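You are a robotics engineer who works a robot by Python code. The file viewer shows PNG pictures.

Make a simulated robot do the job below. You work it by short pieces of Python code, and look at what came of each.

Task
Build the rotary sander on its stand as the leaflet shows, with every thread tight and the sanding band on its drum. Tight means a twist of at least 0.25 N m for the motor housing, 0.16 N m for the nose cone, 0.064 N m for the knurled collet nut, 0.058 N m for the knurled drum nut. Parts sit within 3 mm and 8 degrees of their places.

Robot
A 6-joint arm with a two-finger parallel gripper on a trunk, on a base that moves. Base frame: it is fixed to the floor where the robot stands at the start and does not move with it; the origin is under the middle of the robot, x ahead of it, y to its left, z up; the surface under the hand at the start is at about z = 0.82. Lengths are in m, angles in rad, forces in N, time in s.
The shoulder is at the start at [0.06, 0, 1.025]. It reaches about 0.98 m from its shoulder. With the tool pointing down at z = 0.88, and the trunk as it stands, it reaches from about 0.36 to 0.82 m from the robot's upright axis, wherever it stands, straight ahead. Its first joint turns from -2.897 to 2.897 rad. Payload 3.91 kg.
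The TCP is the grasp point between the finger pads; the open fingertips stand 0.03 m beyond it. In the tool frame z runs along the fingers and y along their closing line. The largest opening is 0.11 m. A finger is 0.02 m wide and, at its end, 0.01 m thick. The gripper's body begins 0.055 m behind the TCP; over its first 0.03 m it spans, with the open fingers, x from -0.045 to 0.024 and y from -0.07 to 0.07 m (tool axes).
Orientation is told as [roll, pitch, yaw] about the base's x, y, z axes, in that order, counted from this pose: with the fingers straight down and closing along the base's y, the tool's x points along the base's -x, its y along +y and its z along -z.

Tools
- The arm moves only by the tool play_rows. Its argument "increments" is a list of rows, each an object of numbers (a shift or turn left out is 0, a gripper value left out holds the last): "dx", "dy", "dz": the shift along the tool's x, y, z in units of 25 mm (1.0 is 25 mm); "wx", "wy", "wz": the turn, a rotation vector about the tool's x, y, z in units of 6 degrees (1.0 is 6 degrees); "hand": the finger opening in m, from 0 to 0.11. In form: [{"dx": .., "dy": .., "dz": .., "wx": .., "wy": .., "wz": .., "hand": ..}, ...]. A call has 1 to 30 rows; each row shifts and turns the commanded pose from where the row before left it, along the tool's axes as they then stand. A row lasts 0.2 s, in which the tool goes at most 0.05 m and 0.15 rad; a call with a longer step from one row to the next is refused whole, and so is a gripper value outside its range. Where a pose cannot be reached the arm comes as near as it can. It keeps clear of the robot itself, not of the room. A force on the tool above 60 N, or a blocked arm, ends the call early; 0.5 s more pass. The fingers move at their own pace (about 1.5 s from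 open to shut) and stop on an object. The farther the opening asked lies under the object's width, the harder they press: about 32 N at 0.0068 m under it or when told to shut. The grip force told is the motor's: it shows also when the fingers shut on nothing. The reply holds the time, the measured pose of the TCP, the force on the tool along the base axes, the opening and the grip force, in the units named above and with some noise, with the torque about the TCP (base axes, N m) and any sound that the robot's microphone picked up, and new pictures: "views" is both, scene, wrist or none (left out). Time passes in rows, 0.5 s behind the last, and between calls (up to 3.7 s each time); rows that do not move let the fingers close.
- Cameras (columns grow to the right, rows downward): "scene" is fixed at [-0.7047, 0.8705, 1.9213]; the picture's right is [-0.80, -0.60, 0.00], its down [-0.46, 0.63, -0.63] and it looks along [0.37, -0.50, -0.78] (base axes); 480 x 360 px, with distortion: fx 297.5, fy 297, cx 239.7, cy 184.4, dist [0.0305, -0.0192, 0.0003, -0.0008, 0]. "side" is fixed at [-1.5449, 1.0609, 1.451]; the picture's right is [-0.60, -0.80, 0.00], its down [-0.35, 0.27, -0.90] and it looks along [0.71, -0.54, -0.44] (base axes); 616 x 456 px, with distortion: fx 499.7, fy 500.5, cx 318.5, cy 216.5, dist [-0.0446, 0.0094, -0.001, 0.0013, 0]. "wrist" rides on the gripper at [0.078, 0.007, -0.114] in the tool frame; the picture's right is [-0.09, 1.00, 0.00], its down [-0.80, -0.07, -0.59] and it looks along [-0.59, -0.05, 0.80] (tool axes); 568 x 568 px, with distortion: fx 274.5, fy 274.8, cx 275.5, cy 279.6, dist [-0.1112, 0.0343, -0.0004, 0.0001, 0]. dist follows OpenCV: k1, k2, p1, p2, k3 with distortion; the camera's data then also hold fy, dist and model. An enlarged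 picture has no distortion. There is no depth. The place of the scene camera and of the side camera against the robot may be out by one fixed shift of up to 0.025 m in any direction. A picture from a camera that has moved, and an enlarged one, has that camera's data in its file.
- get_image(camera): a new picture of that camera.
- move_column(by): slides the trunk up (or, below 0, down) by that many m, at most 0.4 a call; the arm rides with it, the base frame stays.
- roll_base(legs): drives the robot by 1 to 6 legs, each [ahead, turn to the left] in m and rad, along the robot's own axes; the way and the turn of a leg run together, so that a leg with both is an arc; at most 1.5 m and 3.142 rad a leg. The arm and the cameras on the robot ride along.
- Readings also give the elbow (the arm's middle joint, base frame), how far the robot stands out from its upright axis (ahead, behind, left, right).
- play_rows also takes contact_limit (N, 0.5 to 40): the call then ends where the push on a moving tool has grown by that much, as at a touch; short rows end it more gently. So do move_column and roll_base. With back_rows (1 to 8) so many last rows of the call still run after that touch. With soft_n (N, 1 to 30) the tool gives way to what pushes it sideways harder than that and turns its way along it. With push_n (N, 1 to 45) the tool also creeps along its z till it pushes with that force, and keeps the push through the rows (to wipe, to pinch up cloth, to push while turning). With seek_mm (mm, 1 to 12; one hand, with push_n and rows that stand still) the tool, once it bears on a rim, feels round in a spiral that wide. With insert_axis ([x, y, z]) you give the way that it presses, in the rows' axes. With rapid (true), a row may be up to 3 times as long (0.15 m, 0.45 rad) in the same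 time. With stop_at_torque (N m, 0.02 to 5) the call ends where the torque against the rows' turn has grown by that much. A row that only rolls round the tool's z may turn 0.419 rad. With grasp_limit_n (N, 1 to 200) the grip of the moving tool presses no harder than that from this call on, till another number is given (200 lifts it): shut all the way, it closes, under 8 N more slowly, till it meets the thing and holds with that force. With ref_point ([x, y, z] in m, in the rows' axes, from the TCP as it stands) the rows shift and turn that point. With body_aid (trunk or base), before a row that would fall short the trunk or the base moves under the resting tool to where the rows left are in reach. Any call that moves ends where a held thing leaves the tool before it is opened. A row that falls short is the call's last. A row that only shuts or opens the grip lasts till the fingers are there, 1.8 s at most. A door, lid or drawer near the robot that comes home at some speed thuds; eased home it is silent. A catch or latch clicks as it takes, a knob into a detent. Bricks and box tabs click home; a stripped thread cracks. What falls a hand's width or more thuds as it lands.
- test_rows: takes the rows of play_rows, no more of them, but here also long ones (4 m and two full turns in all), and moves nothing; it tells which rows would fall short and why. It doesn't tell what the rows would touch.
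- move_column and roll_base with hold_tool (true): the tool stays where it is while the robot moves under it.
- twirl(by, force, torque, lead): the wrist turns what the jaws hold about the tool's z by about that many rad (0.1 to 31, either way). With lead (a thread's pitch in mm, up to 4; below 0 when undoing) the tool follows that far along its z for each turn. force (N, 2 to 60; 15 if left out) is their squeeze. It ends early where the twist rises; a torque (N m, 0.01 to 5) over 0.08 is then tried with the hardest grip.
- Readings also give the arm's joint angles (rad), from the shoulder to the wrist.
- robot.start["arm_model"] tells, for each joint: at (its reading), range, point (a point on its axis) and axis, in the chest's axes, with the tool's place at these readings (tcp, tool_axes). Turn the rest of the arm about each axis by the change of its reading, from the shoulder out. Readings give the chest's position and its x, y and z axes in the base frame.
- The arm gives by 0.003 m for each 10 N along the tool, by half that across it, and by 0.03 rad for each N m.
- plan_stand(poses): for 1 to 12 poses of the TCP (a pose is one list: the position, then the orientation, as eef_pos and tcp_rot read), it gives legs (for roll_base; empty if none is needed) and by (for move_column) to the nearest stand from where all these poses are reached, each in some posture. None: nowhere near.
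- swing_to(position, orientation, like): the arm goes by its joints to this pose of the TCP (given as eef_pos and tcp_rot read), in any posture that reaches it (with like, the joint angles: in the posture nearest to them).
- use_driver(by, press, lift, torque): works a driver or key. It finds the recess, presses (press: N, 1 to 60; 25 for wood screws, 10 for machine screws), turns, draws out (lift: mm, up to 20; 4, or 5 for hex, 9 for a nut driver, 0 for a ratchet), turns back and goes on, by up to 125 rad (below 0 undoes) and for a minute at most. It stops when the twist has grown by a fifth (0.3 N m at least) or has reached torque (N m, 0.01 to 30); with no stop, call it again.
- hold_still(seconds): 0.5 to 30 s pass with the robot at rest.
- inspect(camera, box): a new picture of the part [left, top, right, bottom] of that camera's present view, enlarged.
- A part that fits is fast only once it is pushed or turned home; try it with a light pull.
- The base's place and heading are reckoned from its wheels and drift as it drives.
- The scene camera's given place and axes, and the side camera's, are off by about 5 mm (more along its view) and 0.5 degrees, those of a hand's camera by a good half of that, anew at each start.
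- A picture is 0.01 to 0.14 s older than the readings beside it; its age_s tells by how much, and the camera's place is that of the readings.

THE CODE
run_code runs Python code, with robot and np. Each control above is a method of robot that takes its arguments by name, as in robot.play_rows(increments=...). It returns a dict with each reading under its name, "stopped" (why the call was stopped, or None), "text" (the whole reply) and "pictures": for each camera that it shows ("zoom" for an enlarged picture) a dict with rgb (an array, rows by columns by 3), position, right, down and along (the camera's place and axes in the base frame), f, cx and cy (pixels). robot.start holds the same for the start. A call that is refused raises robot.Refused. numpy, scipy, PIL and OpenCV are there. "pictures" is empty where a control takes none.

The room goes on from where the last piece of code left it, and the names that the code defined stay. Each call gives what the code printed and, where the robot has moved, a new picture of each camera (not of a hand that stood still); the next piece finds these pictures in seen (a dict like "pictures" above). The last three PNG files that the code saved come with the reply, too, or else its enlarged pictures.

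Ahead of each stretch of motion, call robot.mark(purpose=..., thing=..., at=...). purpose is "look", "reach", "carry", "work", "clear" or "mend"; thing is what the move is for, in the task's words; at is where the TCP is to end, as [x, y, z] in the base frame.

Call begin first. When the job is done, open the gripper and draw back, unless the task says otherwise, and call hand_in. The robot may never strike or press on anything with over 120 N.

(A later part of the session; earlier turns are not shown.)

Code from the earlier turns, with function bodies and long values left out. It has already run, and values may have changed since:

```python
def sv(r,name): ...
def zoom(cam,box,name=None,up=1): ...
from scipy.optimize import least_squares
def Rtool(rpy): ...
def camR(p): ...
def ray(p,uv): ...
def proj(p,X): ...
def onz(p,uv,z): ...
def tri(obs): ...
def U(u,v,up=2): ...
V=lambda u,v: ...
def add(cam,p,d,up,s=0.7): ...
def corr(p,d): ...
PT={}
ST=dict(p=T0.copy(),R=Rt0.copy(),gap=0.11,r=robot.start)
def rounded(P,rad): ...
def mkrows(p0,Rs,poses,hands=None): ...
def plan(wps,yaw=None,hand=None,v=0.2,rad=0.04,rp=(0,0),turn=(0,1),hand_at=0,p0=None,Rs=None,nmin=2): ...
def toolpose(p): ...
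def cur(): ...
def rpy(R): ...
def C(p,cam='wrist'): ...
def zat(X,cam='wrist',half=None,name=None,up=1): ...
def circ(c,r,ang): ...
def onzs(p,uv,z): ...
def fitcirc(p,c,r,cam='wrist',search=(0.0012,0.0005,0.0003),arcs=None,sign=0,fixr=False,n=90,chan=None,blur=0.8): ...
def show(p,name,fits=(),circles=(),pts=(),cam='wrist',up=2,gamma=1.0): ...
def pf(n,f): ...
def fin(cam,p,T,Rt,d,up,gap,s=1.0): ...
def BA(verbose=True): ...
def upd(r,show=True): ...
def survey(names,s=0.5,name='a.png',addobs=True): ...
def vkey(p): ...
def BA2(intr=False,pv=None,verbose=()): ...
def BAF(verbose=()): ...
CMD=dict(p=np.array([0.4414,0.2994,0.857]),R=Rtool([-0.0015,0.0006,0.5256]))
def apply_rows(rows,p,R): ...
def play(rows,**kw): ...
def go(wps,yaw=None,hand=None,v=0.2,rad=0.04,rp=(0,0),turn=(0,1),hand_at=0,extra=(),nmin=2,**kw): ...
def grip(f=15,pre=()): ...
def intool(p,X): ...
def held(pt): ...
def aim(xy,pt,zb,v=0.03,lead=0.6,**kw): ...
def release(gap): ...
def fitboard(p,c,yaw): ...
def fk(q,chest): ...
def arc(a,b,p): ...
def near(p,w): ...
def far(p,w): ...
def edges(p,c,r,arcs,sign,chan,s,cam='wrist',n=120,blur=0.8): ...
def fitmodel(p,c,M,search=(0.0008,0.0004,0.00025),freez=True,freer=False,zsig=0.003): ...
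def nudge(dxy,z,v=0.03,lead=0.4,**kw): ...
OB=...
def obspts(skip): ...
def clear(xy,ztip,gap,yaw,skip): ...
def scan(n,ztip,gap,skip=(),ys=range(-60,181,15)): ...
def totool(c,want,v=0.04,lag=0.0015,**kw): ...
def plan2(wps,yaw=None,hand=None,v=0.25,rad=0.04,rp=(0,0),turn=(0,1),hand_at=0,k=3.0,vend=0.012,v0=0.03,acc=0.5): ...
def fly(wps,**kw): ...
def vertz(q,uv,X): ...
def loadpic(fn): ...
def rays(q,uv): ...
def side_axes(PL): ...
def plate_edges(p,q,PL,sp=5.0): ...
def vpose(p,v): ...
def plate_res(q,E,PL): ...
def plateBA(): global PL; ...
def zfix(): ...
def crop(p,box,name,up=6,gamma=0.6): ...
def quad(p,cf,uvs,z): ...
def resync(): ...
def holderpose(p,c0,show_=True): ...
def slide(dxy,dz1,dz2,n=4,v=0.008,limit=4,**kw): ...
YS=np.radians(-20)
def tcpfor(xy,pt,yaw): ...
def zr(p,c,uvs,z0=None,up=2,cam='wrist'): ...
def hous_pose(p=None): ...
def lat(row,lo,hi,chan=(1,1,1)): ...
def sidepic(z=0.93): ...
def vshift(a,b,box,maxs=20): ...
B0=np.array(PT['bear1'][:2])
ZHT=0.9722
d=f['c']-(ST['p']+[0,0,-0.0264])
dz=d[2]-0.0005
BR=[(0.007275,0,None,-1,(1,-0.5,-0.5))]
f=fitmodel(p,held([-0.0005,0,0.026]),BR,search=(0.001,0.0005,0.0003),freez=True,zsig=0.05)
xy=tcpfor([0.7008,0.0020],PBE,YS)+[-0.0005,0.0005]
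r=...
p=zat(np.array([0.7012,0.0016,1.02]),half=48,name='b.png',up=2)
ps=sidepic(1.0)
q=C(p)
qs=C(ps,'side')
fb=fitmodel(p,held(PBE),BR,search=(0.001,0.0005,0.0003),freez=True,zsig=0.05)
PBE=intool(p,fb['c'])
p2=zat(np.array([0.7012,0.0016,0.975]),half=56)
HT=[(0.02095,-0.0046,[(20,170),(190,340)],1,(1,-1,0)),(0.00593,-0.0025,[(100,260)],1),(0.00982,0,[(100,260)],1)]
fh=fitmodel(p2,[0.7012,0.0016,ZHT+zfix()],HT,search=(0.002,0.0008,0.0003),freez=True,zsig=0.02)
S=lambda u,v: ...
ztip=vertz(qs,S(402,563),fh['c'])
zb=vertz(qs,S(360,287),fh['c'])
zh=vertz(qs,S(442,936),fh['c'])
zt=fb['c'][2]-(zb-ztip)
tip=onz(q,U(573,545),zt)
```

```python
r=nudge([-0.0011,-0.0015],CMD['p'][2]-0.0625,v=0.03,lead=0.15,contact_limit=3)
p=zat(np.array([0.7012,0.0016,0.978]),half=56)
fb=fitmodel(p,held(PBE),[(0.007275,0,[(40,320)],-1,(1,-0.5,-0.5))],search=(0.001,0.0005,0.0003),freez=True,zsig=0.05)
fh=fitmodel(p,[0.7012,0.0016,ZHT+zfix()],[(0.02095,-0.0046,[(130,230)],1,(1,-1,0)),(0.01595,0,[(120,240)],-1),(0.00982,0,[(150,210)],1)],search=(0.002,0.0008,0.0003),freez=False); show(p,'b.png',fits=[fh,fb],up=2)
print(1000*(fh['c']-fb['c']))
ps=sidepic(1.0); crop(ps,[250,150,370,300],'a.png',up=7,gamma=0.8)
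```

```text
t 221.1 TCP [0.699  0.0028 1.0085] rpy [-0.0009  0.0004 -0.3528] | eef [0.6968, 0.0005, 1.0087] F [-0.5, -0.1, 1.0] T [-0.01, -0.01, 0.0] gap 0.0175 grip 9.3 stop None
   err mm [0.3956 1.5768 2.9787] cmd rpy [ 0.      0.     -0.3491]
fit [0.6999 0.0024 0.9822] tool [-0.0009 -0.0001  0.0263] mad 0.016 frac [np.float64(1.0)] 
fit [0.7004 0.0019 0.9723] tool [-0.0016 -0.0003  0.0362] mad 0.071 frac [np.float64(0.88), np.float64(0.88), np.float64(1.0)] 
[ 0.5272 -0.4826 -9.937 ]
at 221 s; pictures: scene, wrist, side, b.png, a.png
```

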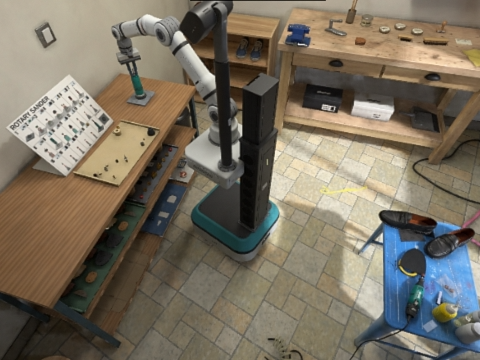

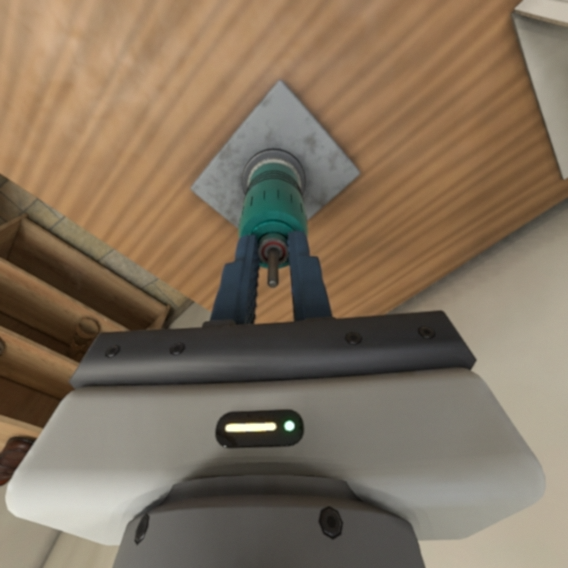

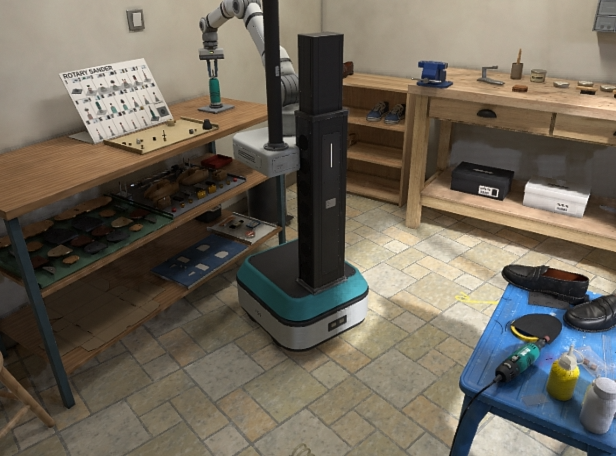

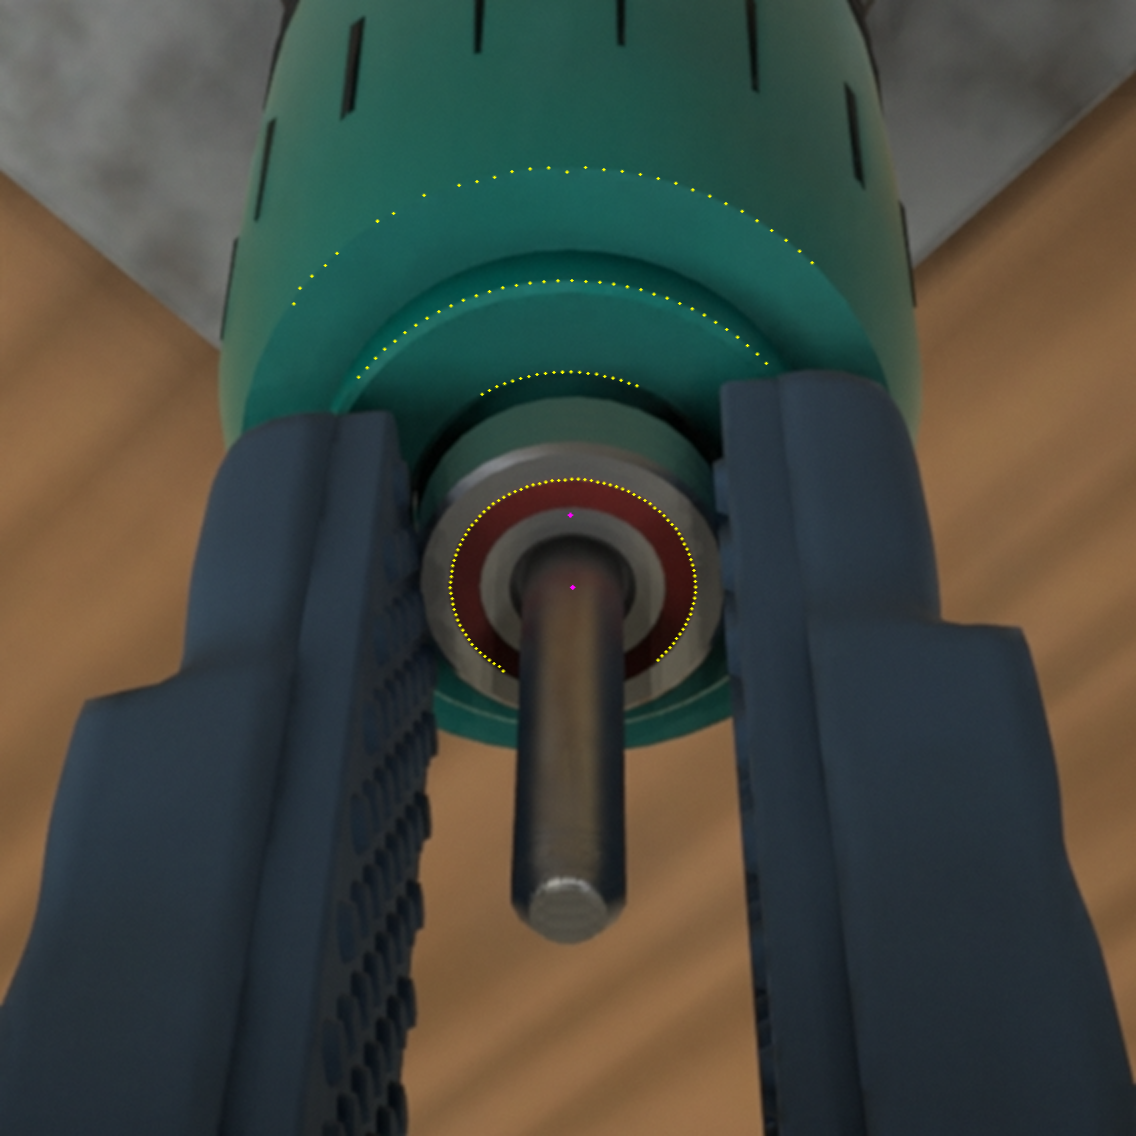

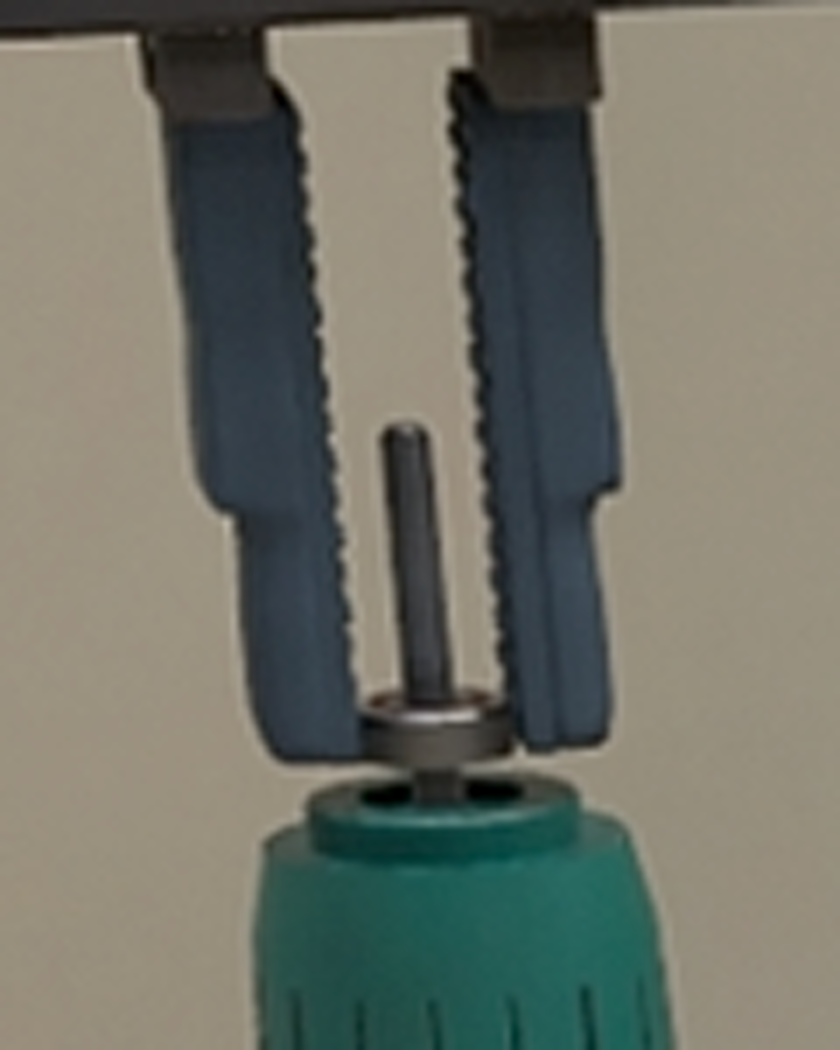

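```python
r=nudge([0.0002,-0.0002],CMD['p'][2]-0.010,v=0.012,lead=0.3,contact_limit=3)
p=zat(np.array([0.7012,0.0016,0.975]),half=56)
fb=fitmodel(p,held(PBE),[(0.007275,0,[(40,320)],-1,(1,-0.5,-0.5))],search=(0.001,0.0005,0.0003),freez=True,zsig=0.05)
fh=fitmodel(p,[0.7005,0.0018,ZHT+zfix()],[(0.02095,-0.0046,[(130,230)],1,(1,-1,0)),(0.01595,0,[(120,240)],-1)],search=(0.002,0.0008,0.0003),freez=False); show(p,'b.png',fits=[fh,fb],up=2)
print(1000*(fh['c']-fb['c']))
ps=sidepic(1.0); crop(ps,[270,200,350,300],'a.png',up=10,gamma=0.8)
```

```text
t 222.7 TCP [0.6978 0.0029 1.0026] rpy [-0.0001  0.0003 -0.3507] | eef [0.698, 0.0003, 1.0026] F [-0.1, 0.5, -1.0] T [0.0, 0.03, 0.0] gap 0.0175 grip 9.3 stop stopped in row 6: the force on the tool changed by as much as was asked; the commanded pose now lies on the row's line, as far along as the tool got
  >> stopped in row 6: the force on the tool changed by as much as was asked; the commanded pose now lies on the row's line, as far along as the tool got
   err mm [-1.0023  1.9003  0.    ] cmd rpy [ 0.      0.     -0.3491]
fit [0.6993 0.0023 0.9763] tool [-0.0016 -0.0001  0.0263] mad 0.047 frac [np.float64(0.91)] 
fit [0.6986 0.0013 0.9724] tool [-0.0013 -0.0013  0.0302] mad 0.085 frac [np.float64(0.65), np.float64(0.48)] 
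[-0.6846 -1.0138 -3.9278]
at 223 s; pictures: scene, wrist, side, b.png, a.png
```

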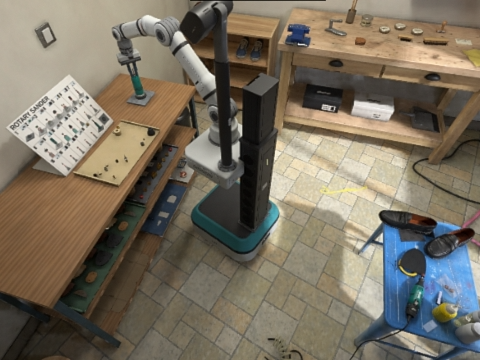

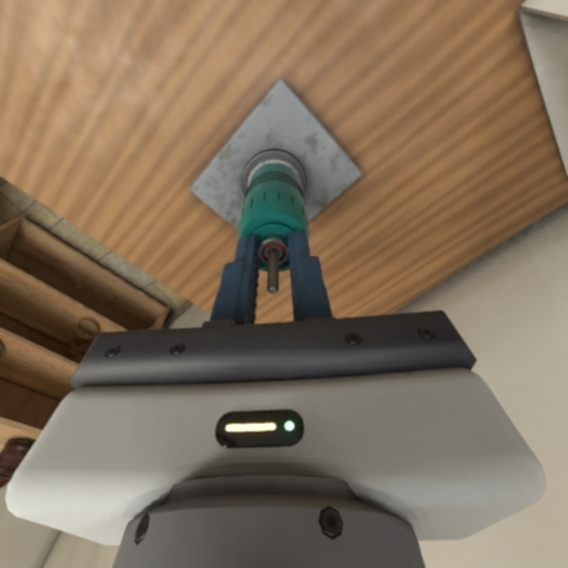

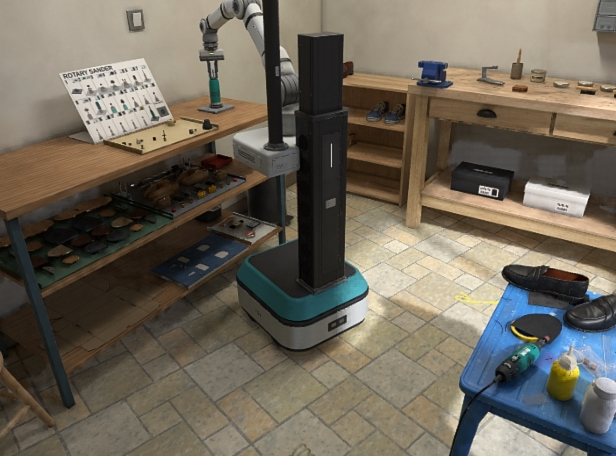

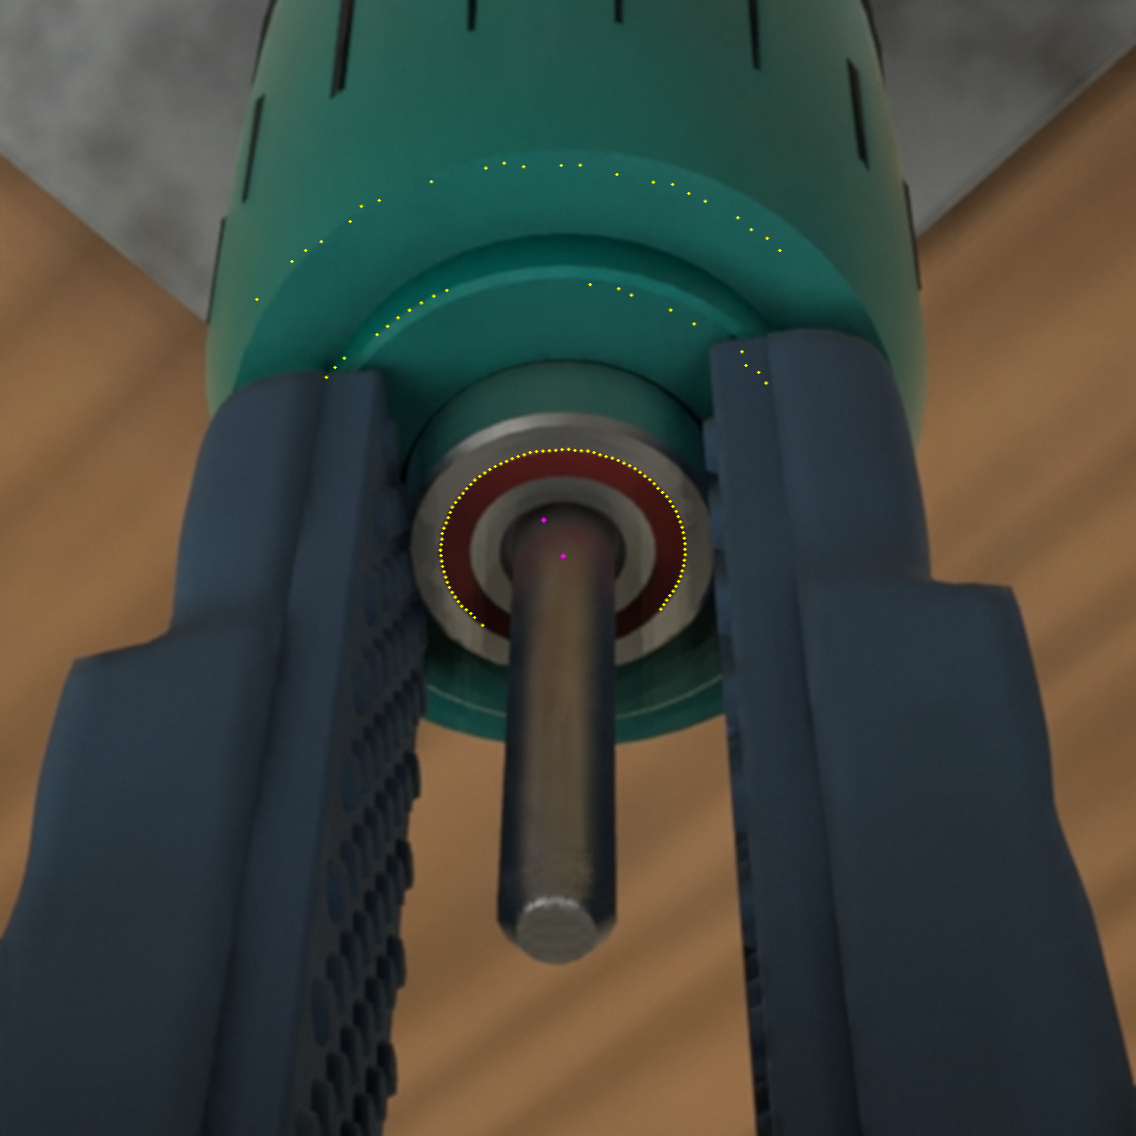

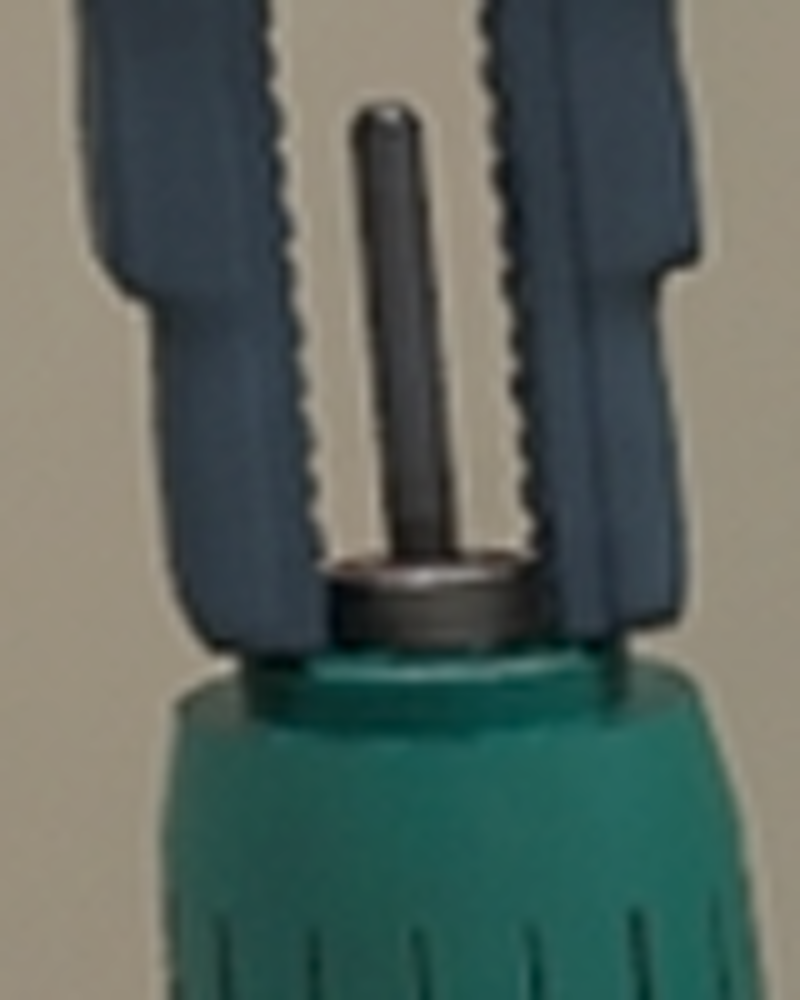

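```python
def fittilt(p,E,r,c):
    """pose of a circle of radius r from edge pixels E"""
    q=C(p); D=np.array([ray(q,e) for e in E]); o=q['position']
    def f(x):
        n=np.array([x[3],x[4],1.]); n/=np.linalg.norm(n); t=((x[:3]-o)@n)/(D@n); X=o+D*t[:,None]
        return np.linalg.norm(X-x[:3],axis=1)-r
    s=least_squares(f,np.r_[c,0,0],x_scale=[1e-3]*3+[.02]*2,loss='cauchy',f_scale=5e-5)
    print('centre',s.x[:3],'tool',intool(p,s.x[:3]),'normal lean deg',np.degrees(s.x[3:]),'mad %.3f'%(1000*np.median(abs(s.fun)))); return s.x
xb=fittilt(p,fb['E'],0.007275,fb['c'])
fh=fitmodel(p,[0.6992,0.0022,0.9712],[(0.02095,-0.0046,[(130,230)],1,(1,-1,0)),(0.01595,0,[(125,235)],-1)],search=(0.003,0.001,0.0003),freez=False); show(p,'b.png',fits=[fh],up=2,circles=[(fh['c'],0.00982),(fh['c']-[0,0,0.0046],0.02095)])
print(1000*(fh['c']-xb[:3]))
```

```text
centre [0.6989 0.0025 0.9766] tool [-0.0012 -0.      0.026 ] normal lean deg [ 4.3597 -1.4087] mad 0.013
fit [0.6989 0.0027 0.9712] tool [-0.0011  0.0001  0.0314] mad 0.043 frac [np.float64(0.82), np.float64(0.84)] 
[ 0.0203  0.1768 -5.4009]
at 223 s; pictures: b.png
```

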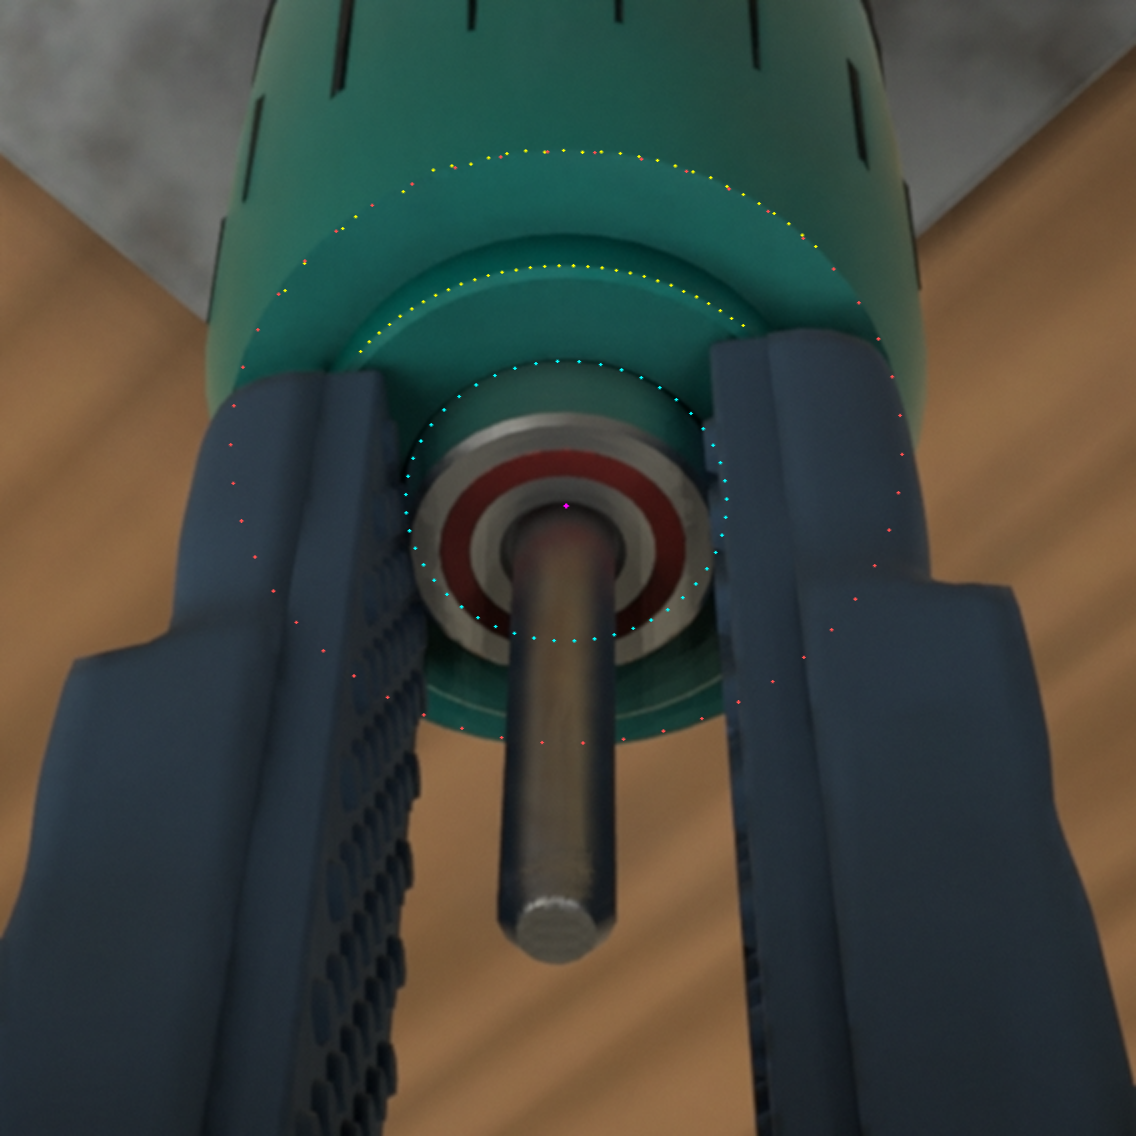

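```python
r=slide([0.0007,-0.0002],0.0003,0.004,n=3,limit=4)
p=zat(np.array([0.7012,0.0016,0.975]),half=56)
fb=fitmodel(p,held([-0.0012,0,0.026]),[(0.007275,0,[(40,320)],-1,(1,-0.5,-0.5))],search=(0.001,0.0005,0.0003),freez=True,zsig=0.05); xb=fittilt(p,fb['E'],0.007275,fb['c'])
fh=fitmodel(p,[*xb[:2],0.9712+zfix()],[(0.02095,-0.0046,[(130,230)],1,(1,-1,0)),(0.01595,0,[(125,235)],-1)],search=(0.003,0.001,0.0003),freez=False); show(p,'b.png',fits=[fh,fb],up=2)
print(1000*(fh['c']-xb[:3]))
ps=sidepic(1.0); crop(ps,[270,200,350,300],'a.png',up=10,gamma=0.8)
```

```text
t 224.4 TCP [0.6999 0.002  1.0024] rpy [ 0.0006 -0.0031 -0.3506] | eef [0.6991, 0.0002, 1.0032] F [-1.6, -0.5, 1.7] T [0.02, 0.04, -0.01] gap 0.0175 grip 9.5 stop stopped in row 6: the force on the tool changed by as much as was asked; the commanded pose now lies on the row's line, as far along as the tool got
  >> stopped in row 6: the force on the tool changed by as much as was asked; the commanded pose now lies on the row's line, as far along as the tool got
   err mm [0.3961 1.1529 0.    ] cmd rpy [ 0.      0.     -0.3491]
fit [0.7014 0.0014 0.9764] tool [-0.0015 -0.0001  0.026 ] mad 0.046 frac [np.float64(0.93)] 
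centre [0.7011 0.0015 0.9765] tool [-0.0012 -0.      0.026 ] normal lean deg [ 4.2469 -1.5235] mad 0.017
fit [0.7011 0.0017 0.971 ] tool [-0.0011  0.0001  0.0314] mad 0.038 frac [np.float64(0.91), np.float64(0.95)] 
[ 0.0217  0.1944 -5.4682]
at 224 s; pictures: scene, wrist, side, b.png, a.png
```

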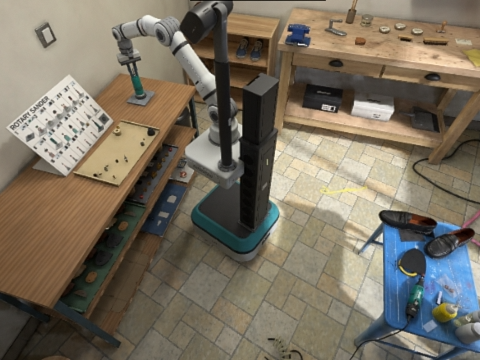

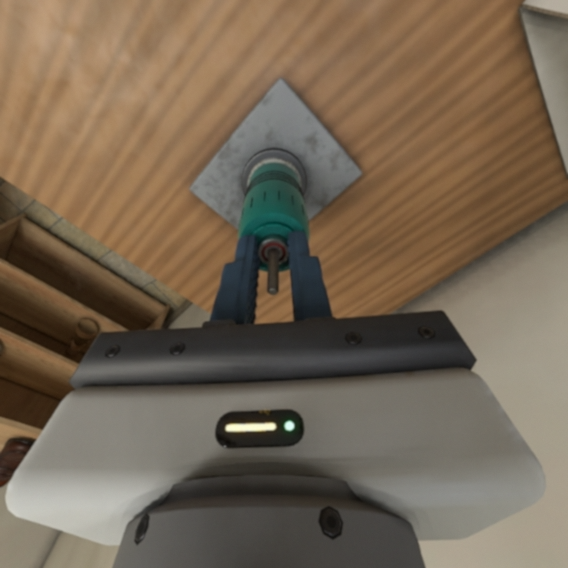

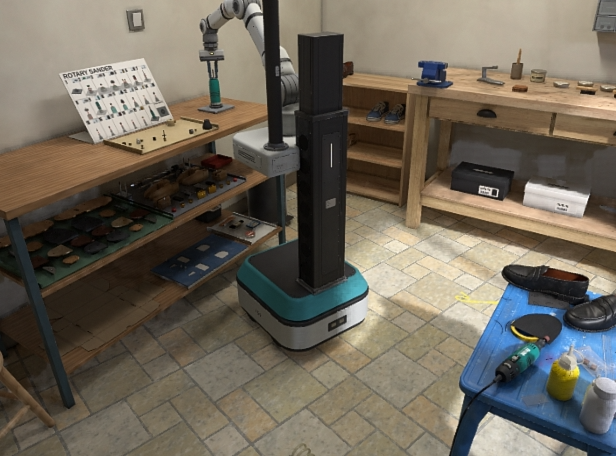

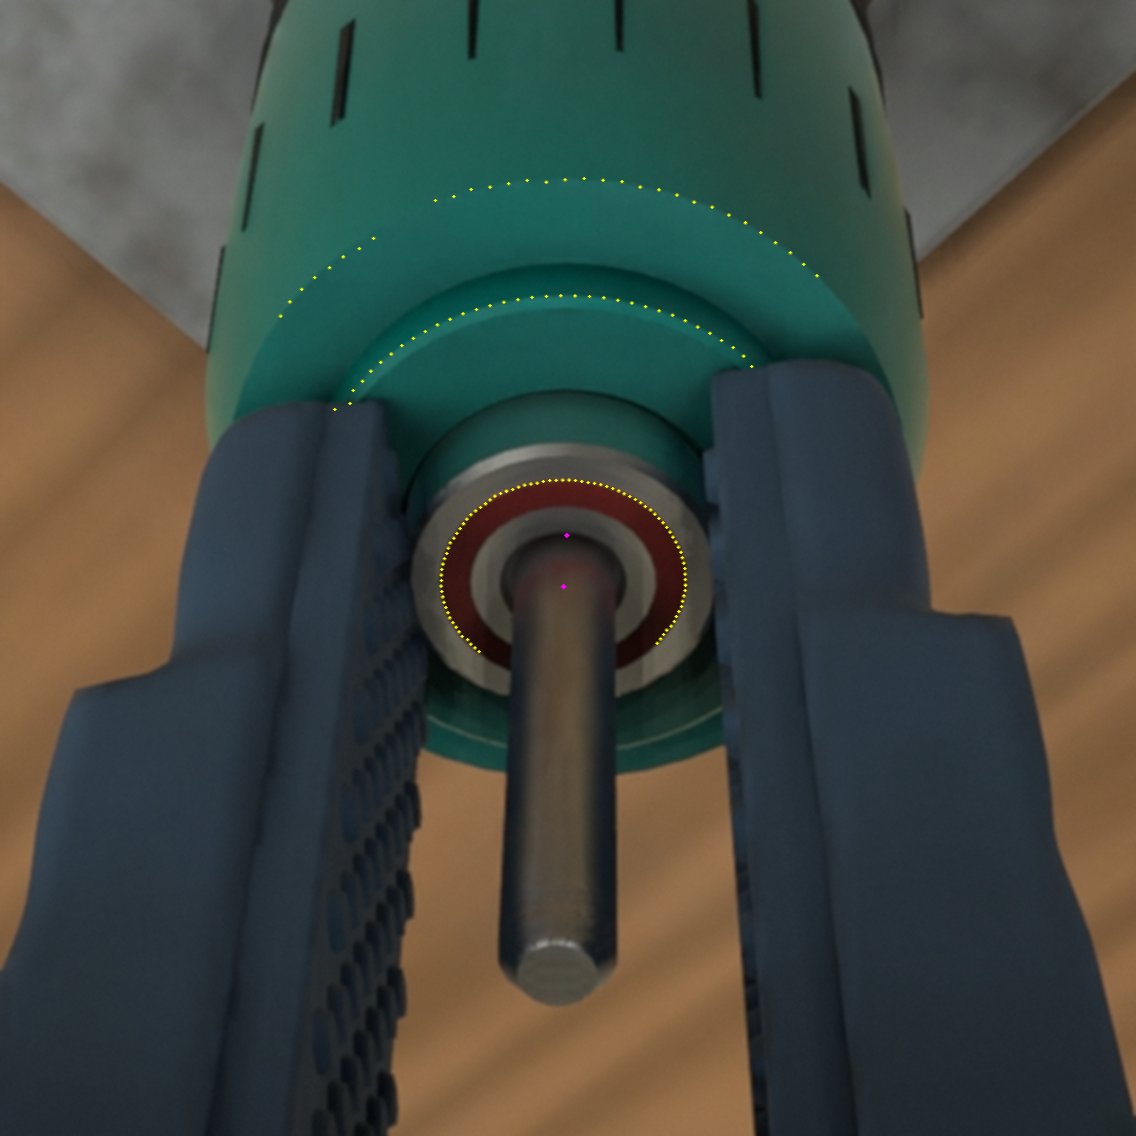

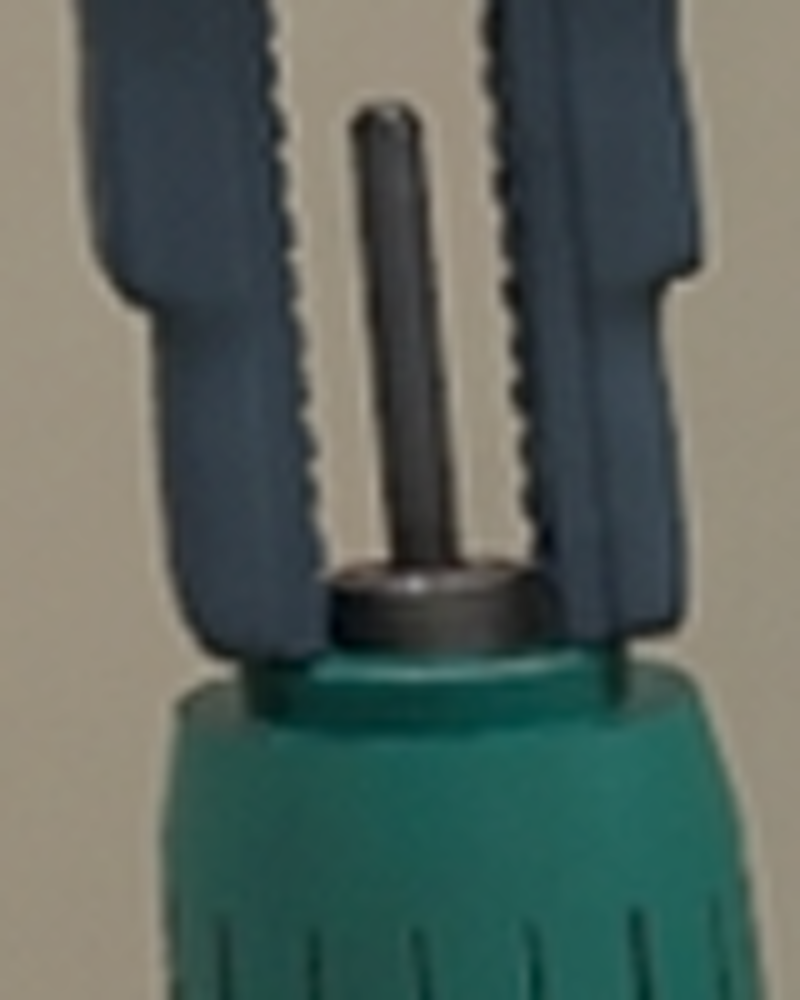

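```python
robot.mark(purpose='clear',thing='front bearing',at=[0.700,0.002,1.003])
r=release(0.026); resync()
p=zat(np.array([0.7012,0.0016,0.975]),half=56)
fb=fitmodel(p,held([-0.0012,0,0.027]),[(0.007275,0,[(40,320)],-1,(1,-0.5,-0.5))],search=(0.0015,0.0005,0.0003),freez=True,zsig=0.05); xb=fittilt(p,fb['E'],0.007275,fb['c'])
fh=fitmodel(p,[*xb[:2],0.9712+zfix()],[(0.02095,-0.0046,[(130,230)],1,(1,-1,0)),(0.01595,0,[(125,235)],-1)],search=(0.003,0.001,0.0003),freez=False); show(p,'b.png',fits=[fh,fb],up=2)
print(1000*(fh['c']-xb[:3]))
ps=sidepic(1.0); crop(ps,[270,200,350,300],'a.png',up=10,gamma=0.8)
```

```text
t 224.9 TCP [0.6994 0.0023 1.001 ] rpy [-0.0006 -0.002  -0.3503] | eef [0.6984, 0.0015, 1.0024] F [0.0, 0.3, 0.8] T [0.0, 0.01, 0.0] gap 0.0256 grip 0.1 stop None
  >> mean force: [-0.04, -0.08, 1.14]
   err mm [-0.1586  1.4912 -1.4786] cmd rpy [ 0.      0.     -0.3491]
fit [0.7012 0.0012 0.9729] tool [-0.0021 -0.0004  0.028 ] mad 0.015 frac [np.float64(1.0)] 
centre [0.7014 0.0011 0.9726] tool [-0.0023 -0.0004  0.0284] normal lean deg [-0.7377  0.218 ] mad 0.015
fit [0.7004 0.0012 0.9707] tool [-0.0013 -0.0007  0.0303] mad 0.038 frac [np.float64(0.88), np.float64(0.97)] 
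[-1.0264  0.0844 -1.9331]
at 225 s; pictures: scene, wrist, side, b.png, a.png
```

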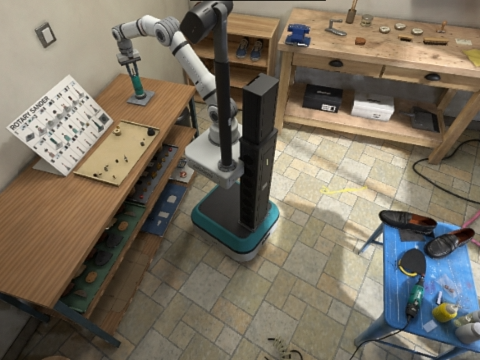

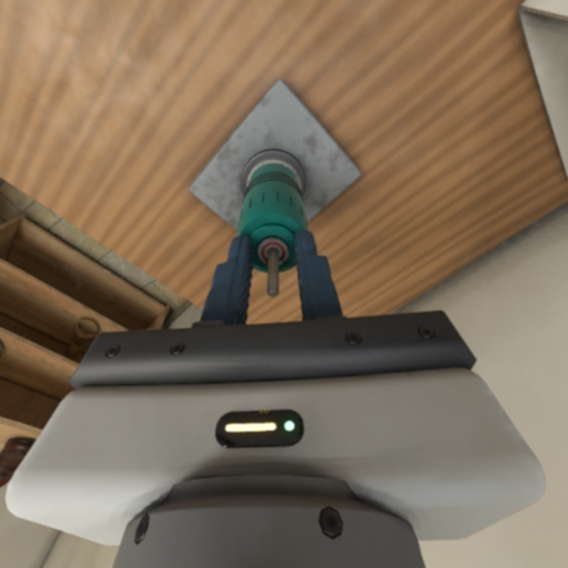

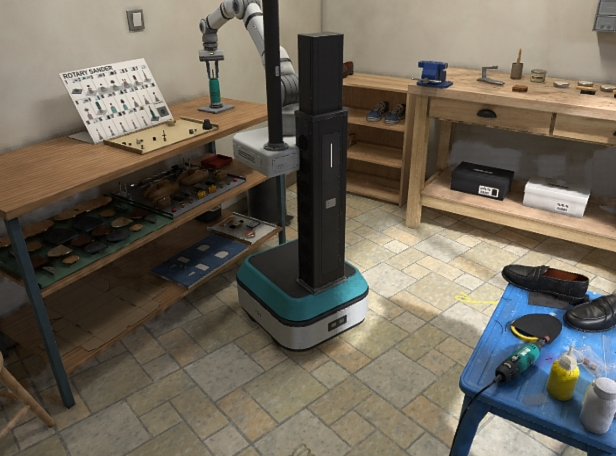

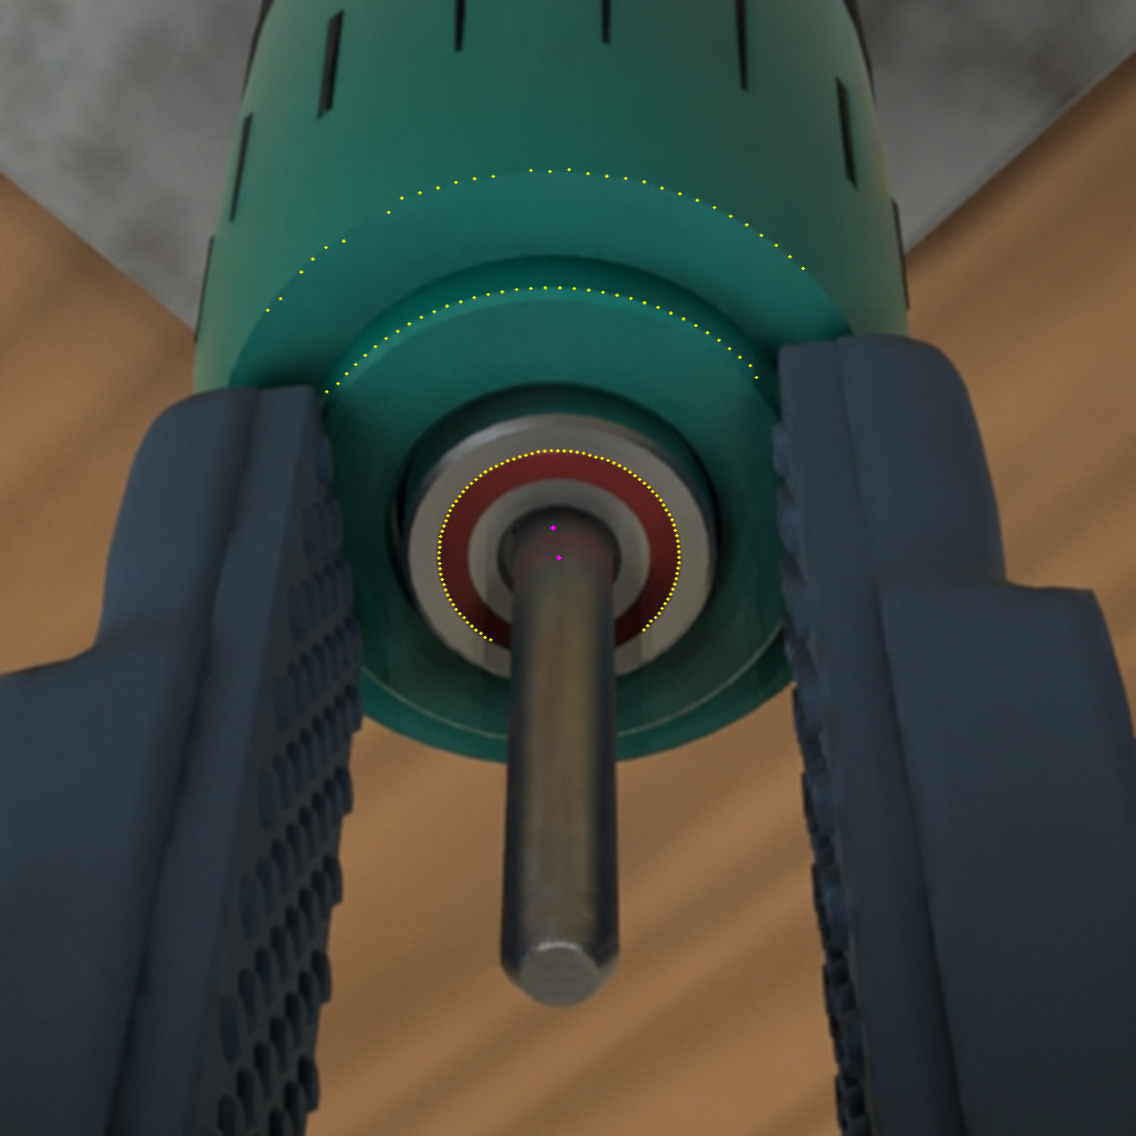

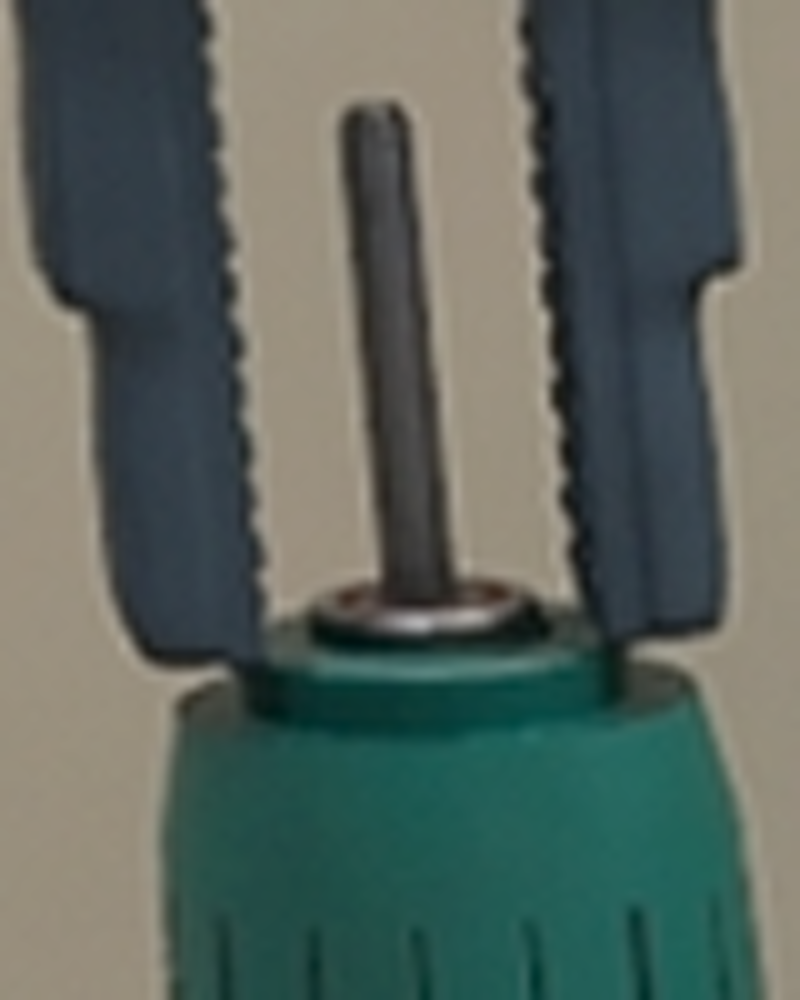

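```python
N0=np.array(PT['nose'][:2])
pn=zat(np.array([*N0,0.845]),'side',half=52); qs=C(pn,'side'); crop(pn,[258,178,358,278],'a.png',up=10,gamma=0.6)
im=pn['rgb'].astype(float); ax=np.array([*N0,0.845])
for row in range(200,256,2):
    z,l,w=lat(row,268,348); print(row,z,l,round(w*np.linalg.norm(ax-qs['position'])/qs['f']*1000*float((ax-qs['position'])@qs['along']/np.linalg.norm(ax-qs['position'])),1))
scan('nose',0.829,0.052,ys=range(-90,91,10))
scan('nose',0.842,0.052,ys=range(-90,91,10))
pl=zoom('side',[90,90,150,135],'b.png',up=2)
```

```text
200 0.865 -0.9 22.0
202 0.8636 -0.23 24.0
204 0.8621 -0.13 24.6
206 0.8606 -0.14 25.0
208 0.8592 -0.14 25.5
210 0.8577 -0.15 25.9
212 0.8562 -0.21 26.3
214 0.8547 -0.14 26.9
216 0.8532 -0.28 27.7
218 0.8517 -0.48 28.6
220 0.8502 -0.48 29.9
222 0.8487 -0.46 31.1
224 0.8469 -4.94 41.4
226 0.8457 -0.32 33.5
228 0.8443 -0.24 35.5
230 0.8428 -0.26 36.4
232 0.8413 -0.4 38.1
234 0.8398 -0.31 39.3
236 0.8383 -0.18 40.2
238 0.8368 0.42 40.2
240 0.8353 -0.34 42.5
242 0.8338 -0.1 42.3
244 0.8323 -0.03 42.3
246 0.8308 0.04 42.2
248 0.8293 0.1 42.0
250 0.8278 0.21 41.7
252 0.8263 0.65 40.7
254 0.8249 1.49 38.2
nose -90:12wallR -80:18wallR -70:24wallR -60:25wallR -50:20wallR -40:15wallR -30:10wallR -20:5wallR -10:0wallR 0:0wallR 10:0wallR 20:0wallR 30:0wallR 40:0wallR 50:0wallR 60:0wallR 70:3wallR 80:7wallR 90:12wallR
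nose -90:13wallR -80:18wallR -70:24wallR -60:25wallR -50:20wallR -40:15wallR -30:10wallR -20:5wallR -10:1wallR 0:1wallR 10:1wallR 20:1wallR 30:1wallR 40:1wallR 50:1wallR 60:1wallR 70:3wallR 80:7wallR 90:13wallR
at 225 s; pictures: a.png, b.png
```

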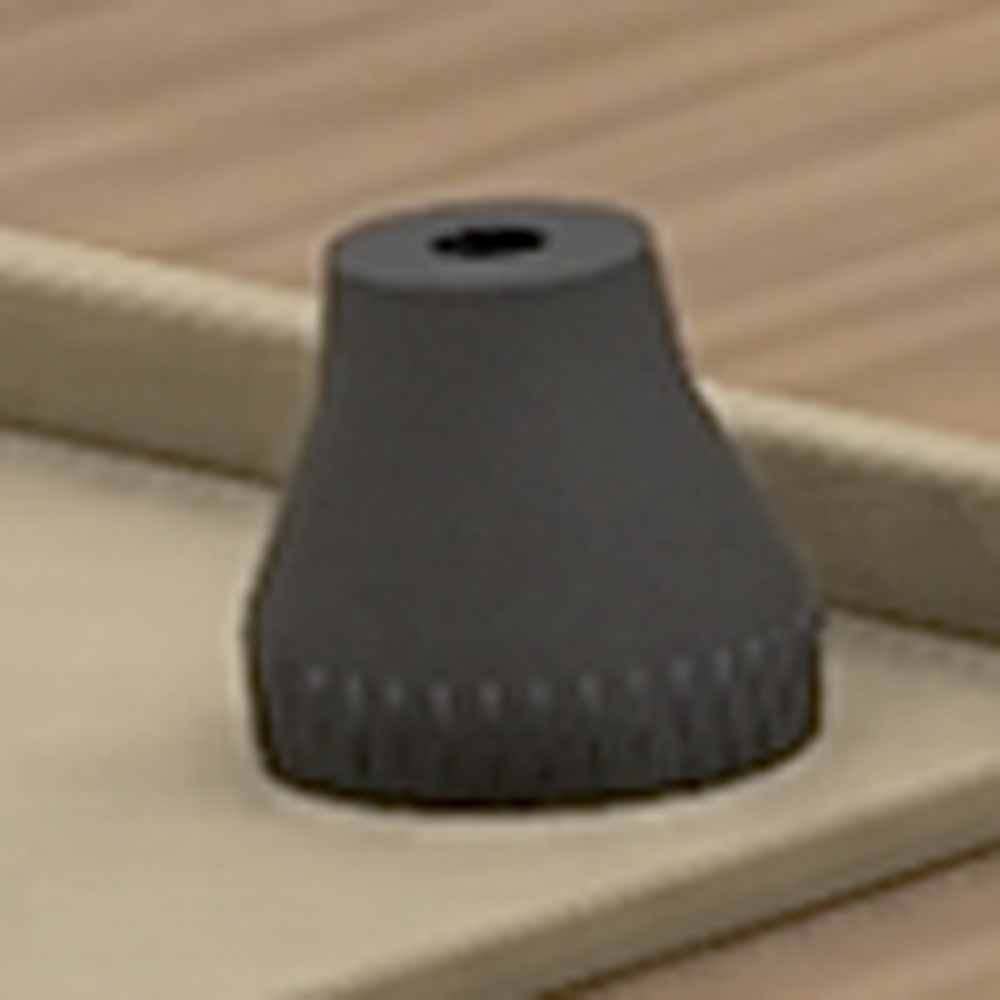

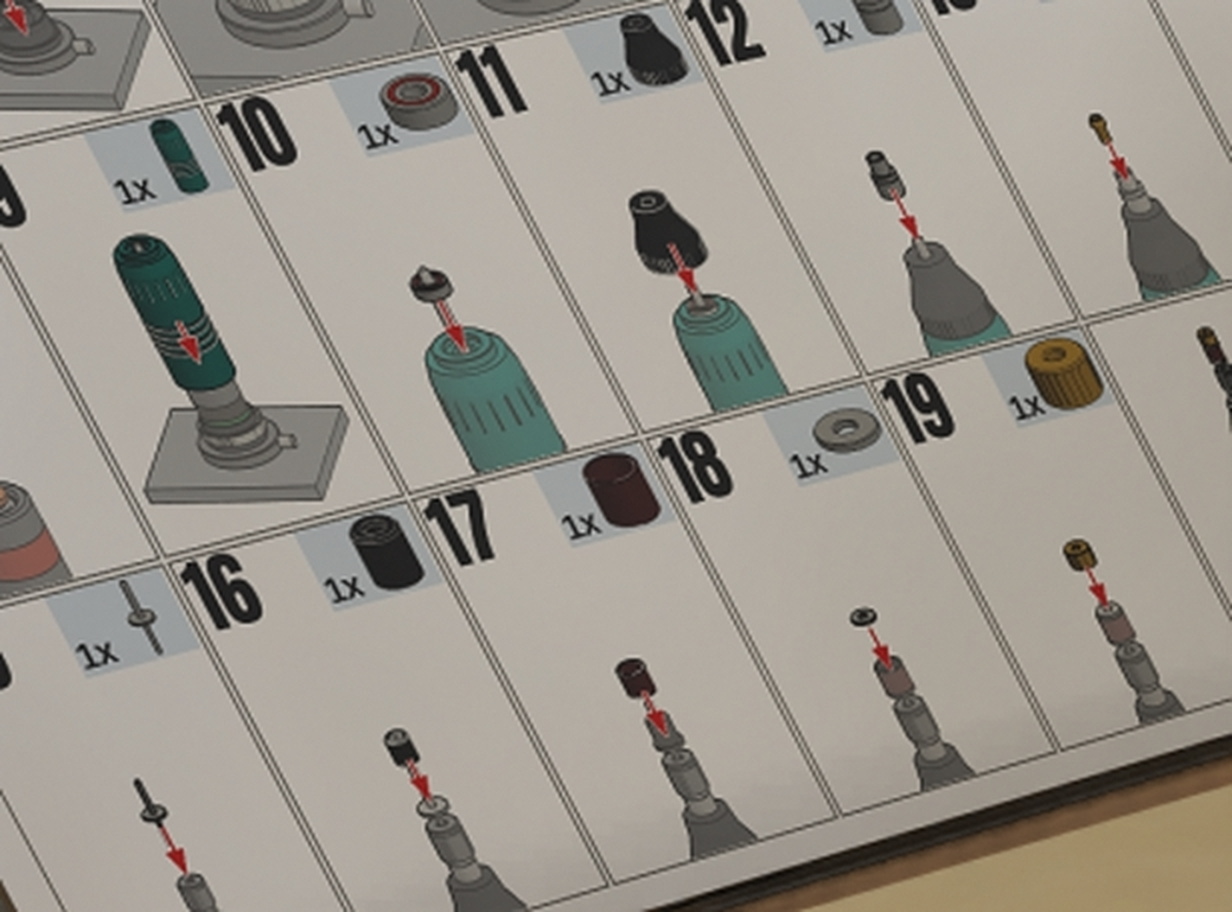

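```python
YN=np.radians(115)
robot.mark(purpose='reach',thing='nose cone',at=[N0[0],N0[1],0.8595])
r=fly([[CMD['p'][0],CMD['p'][1],1.085],[N0[0]+0.03,N0[1]-0.02,0.98],[N0[0],N0[1],0.94],[N0[0]-0.0005,N0[1],0.903]],yaw=YN,hand=0.053,hand_at=0.15,turn=(0.08,0.92),rad=0.03)
p=zat(np.array([*N0,0.85]),half=56); show(p,'b.png',gamma=0.6)
```

```text
23 rows
t 229.9 TCP [0.4113 0.1923 0.9052] rpy [-0.0044 -0.0031  2.0068] | eef [0.4107, 0.191, 0.9049] F [0.3, 0.2, 0.2] T [0.02, -0.01, 0.0] gap 0.0528 grip 0.0 stop None
   err mm [0.9002 2.0893 2.1732] cmd rpy [0.     0.     2.0071]
at 230 s; pictures: scene, wrist, side, b.png
```

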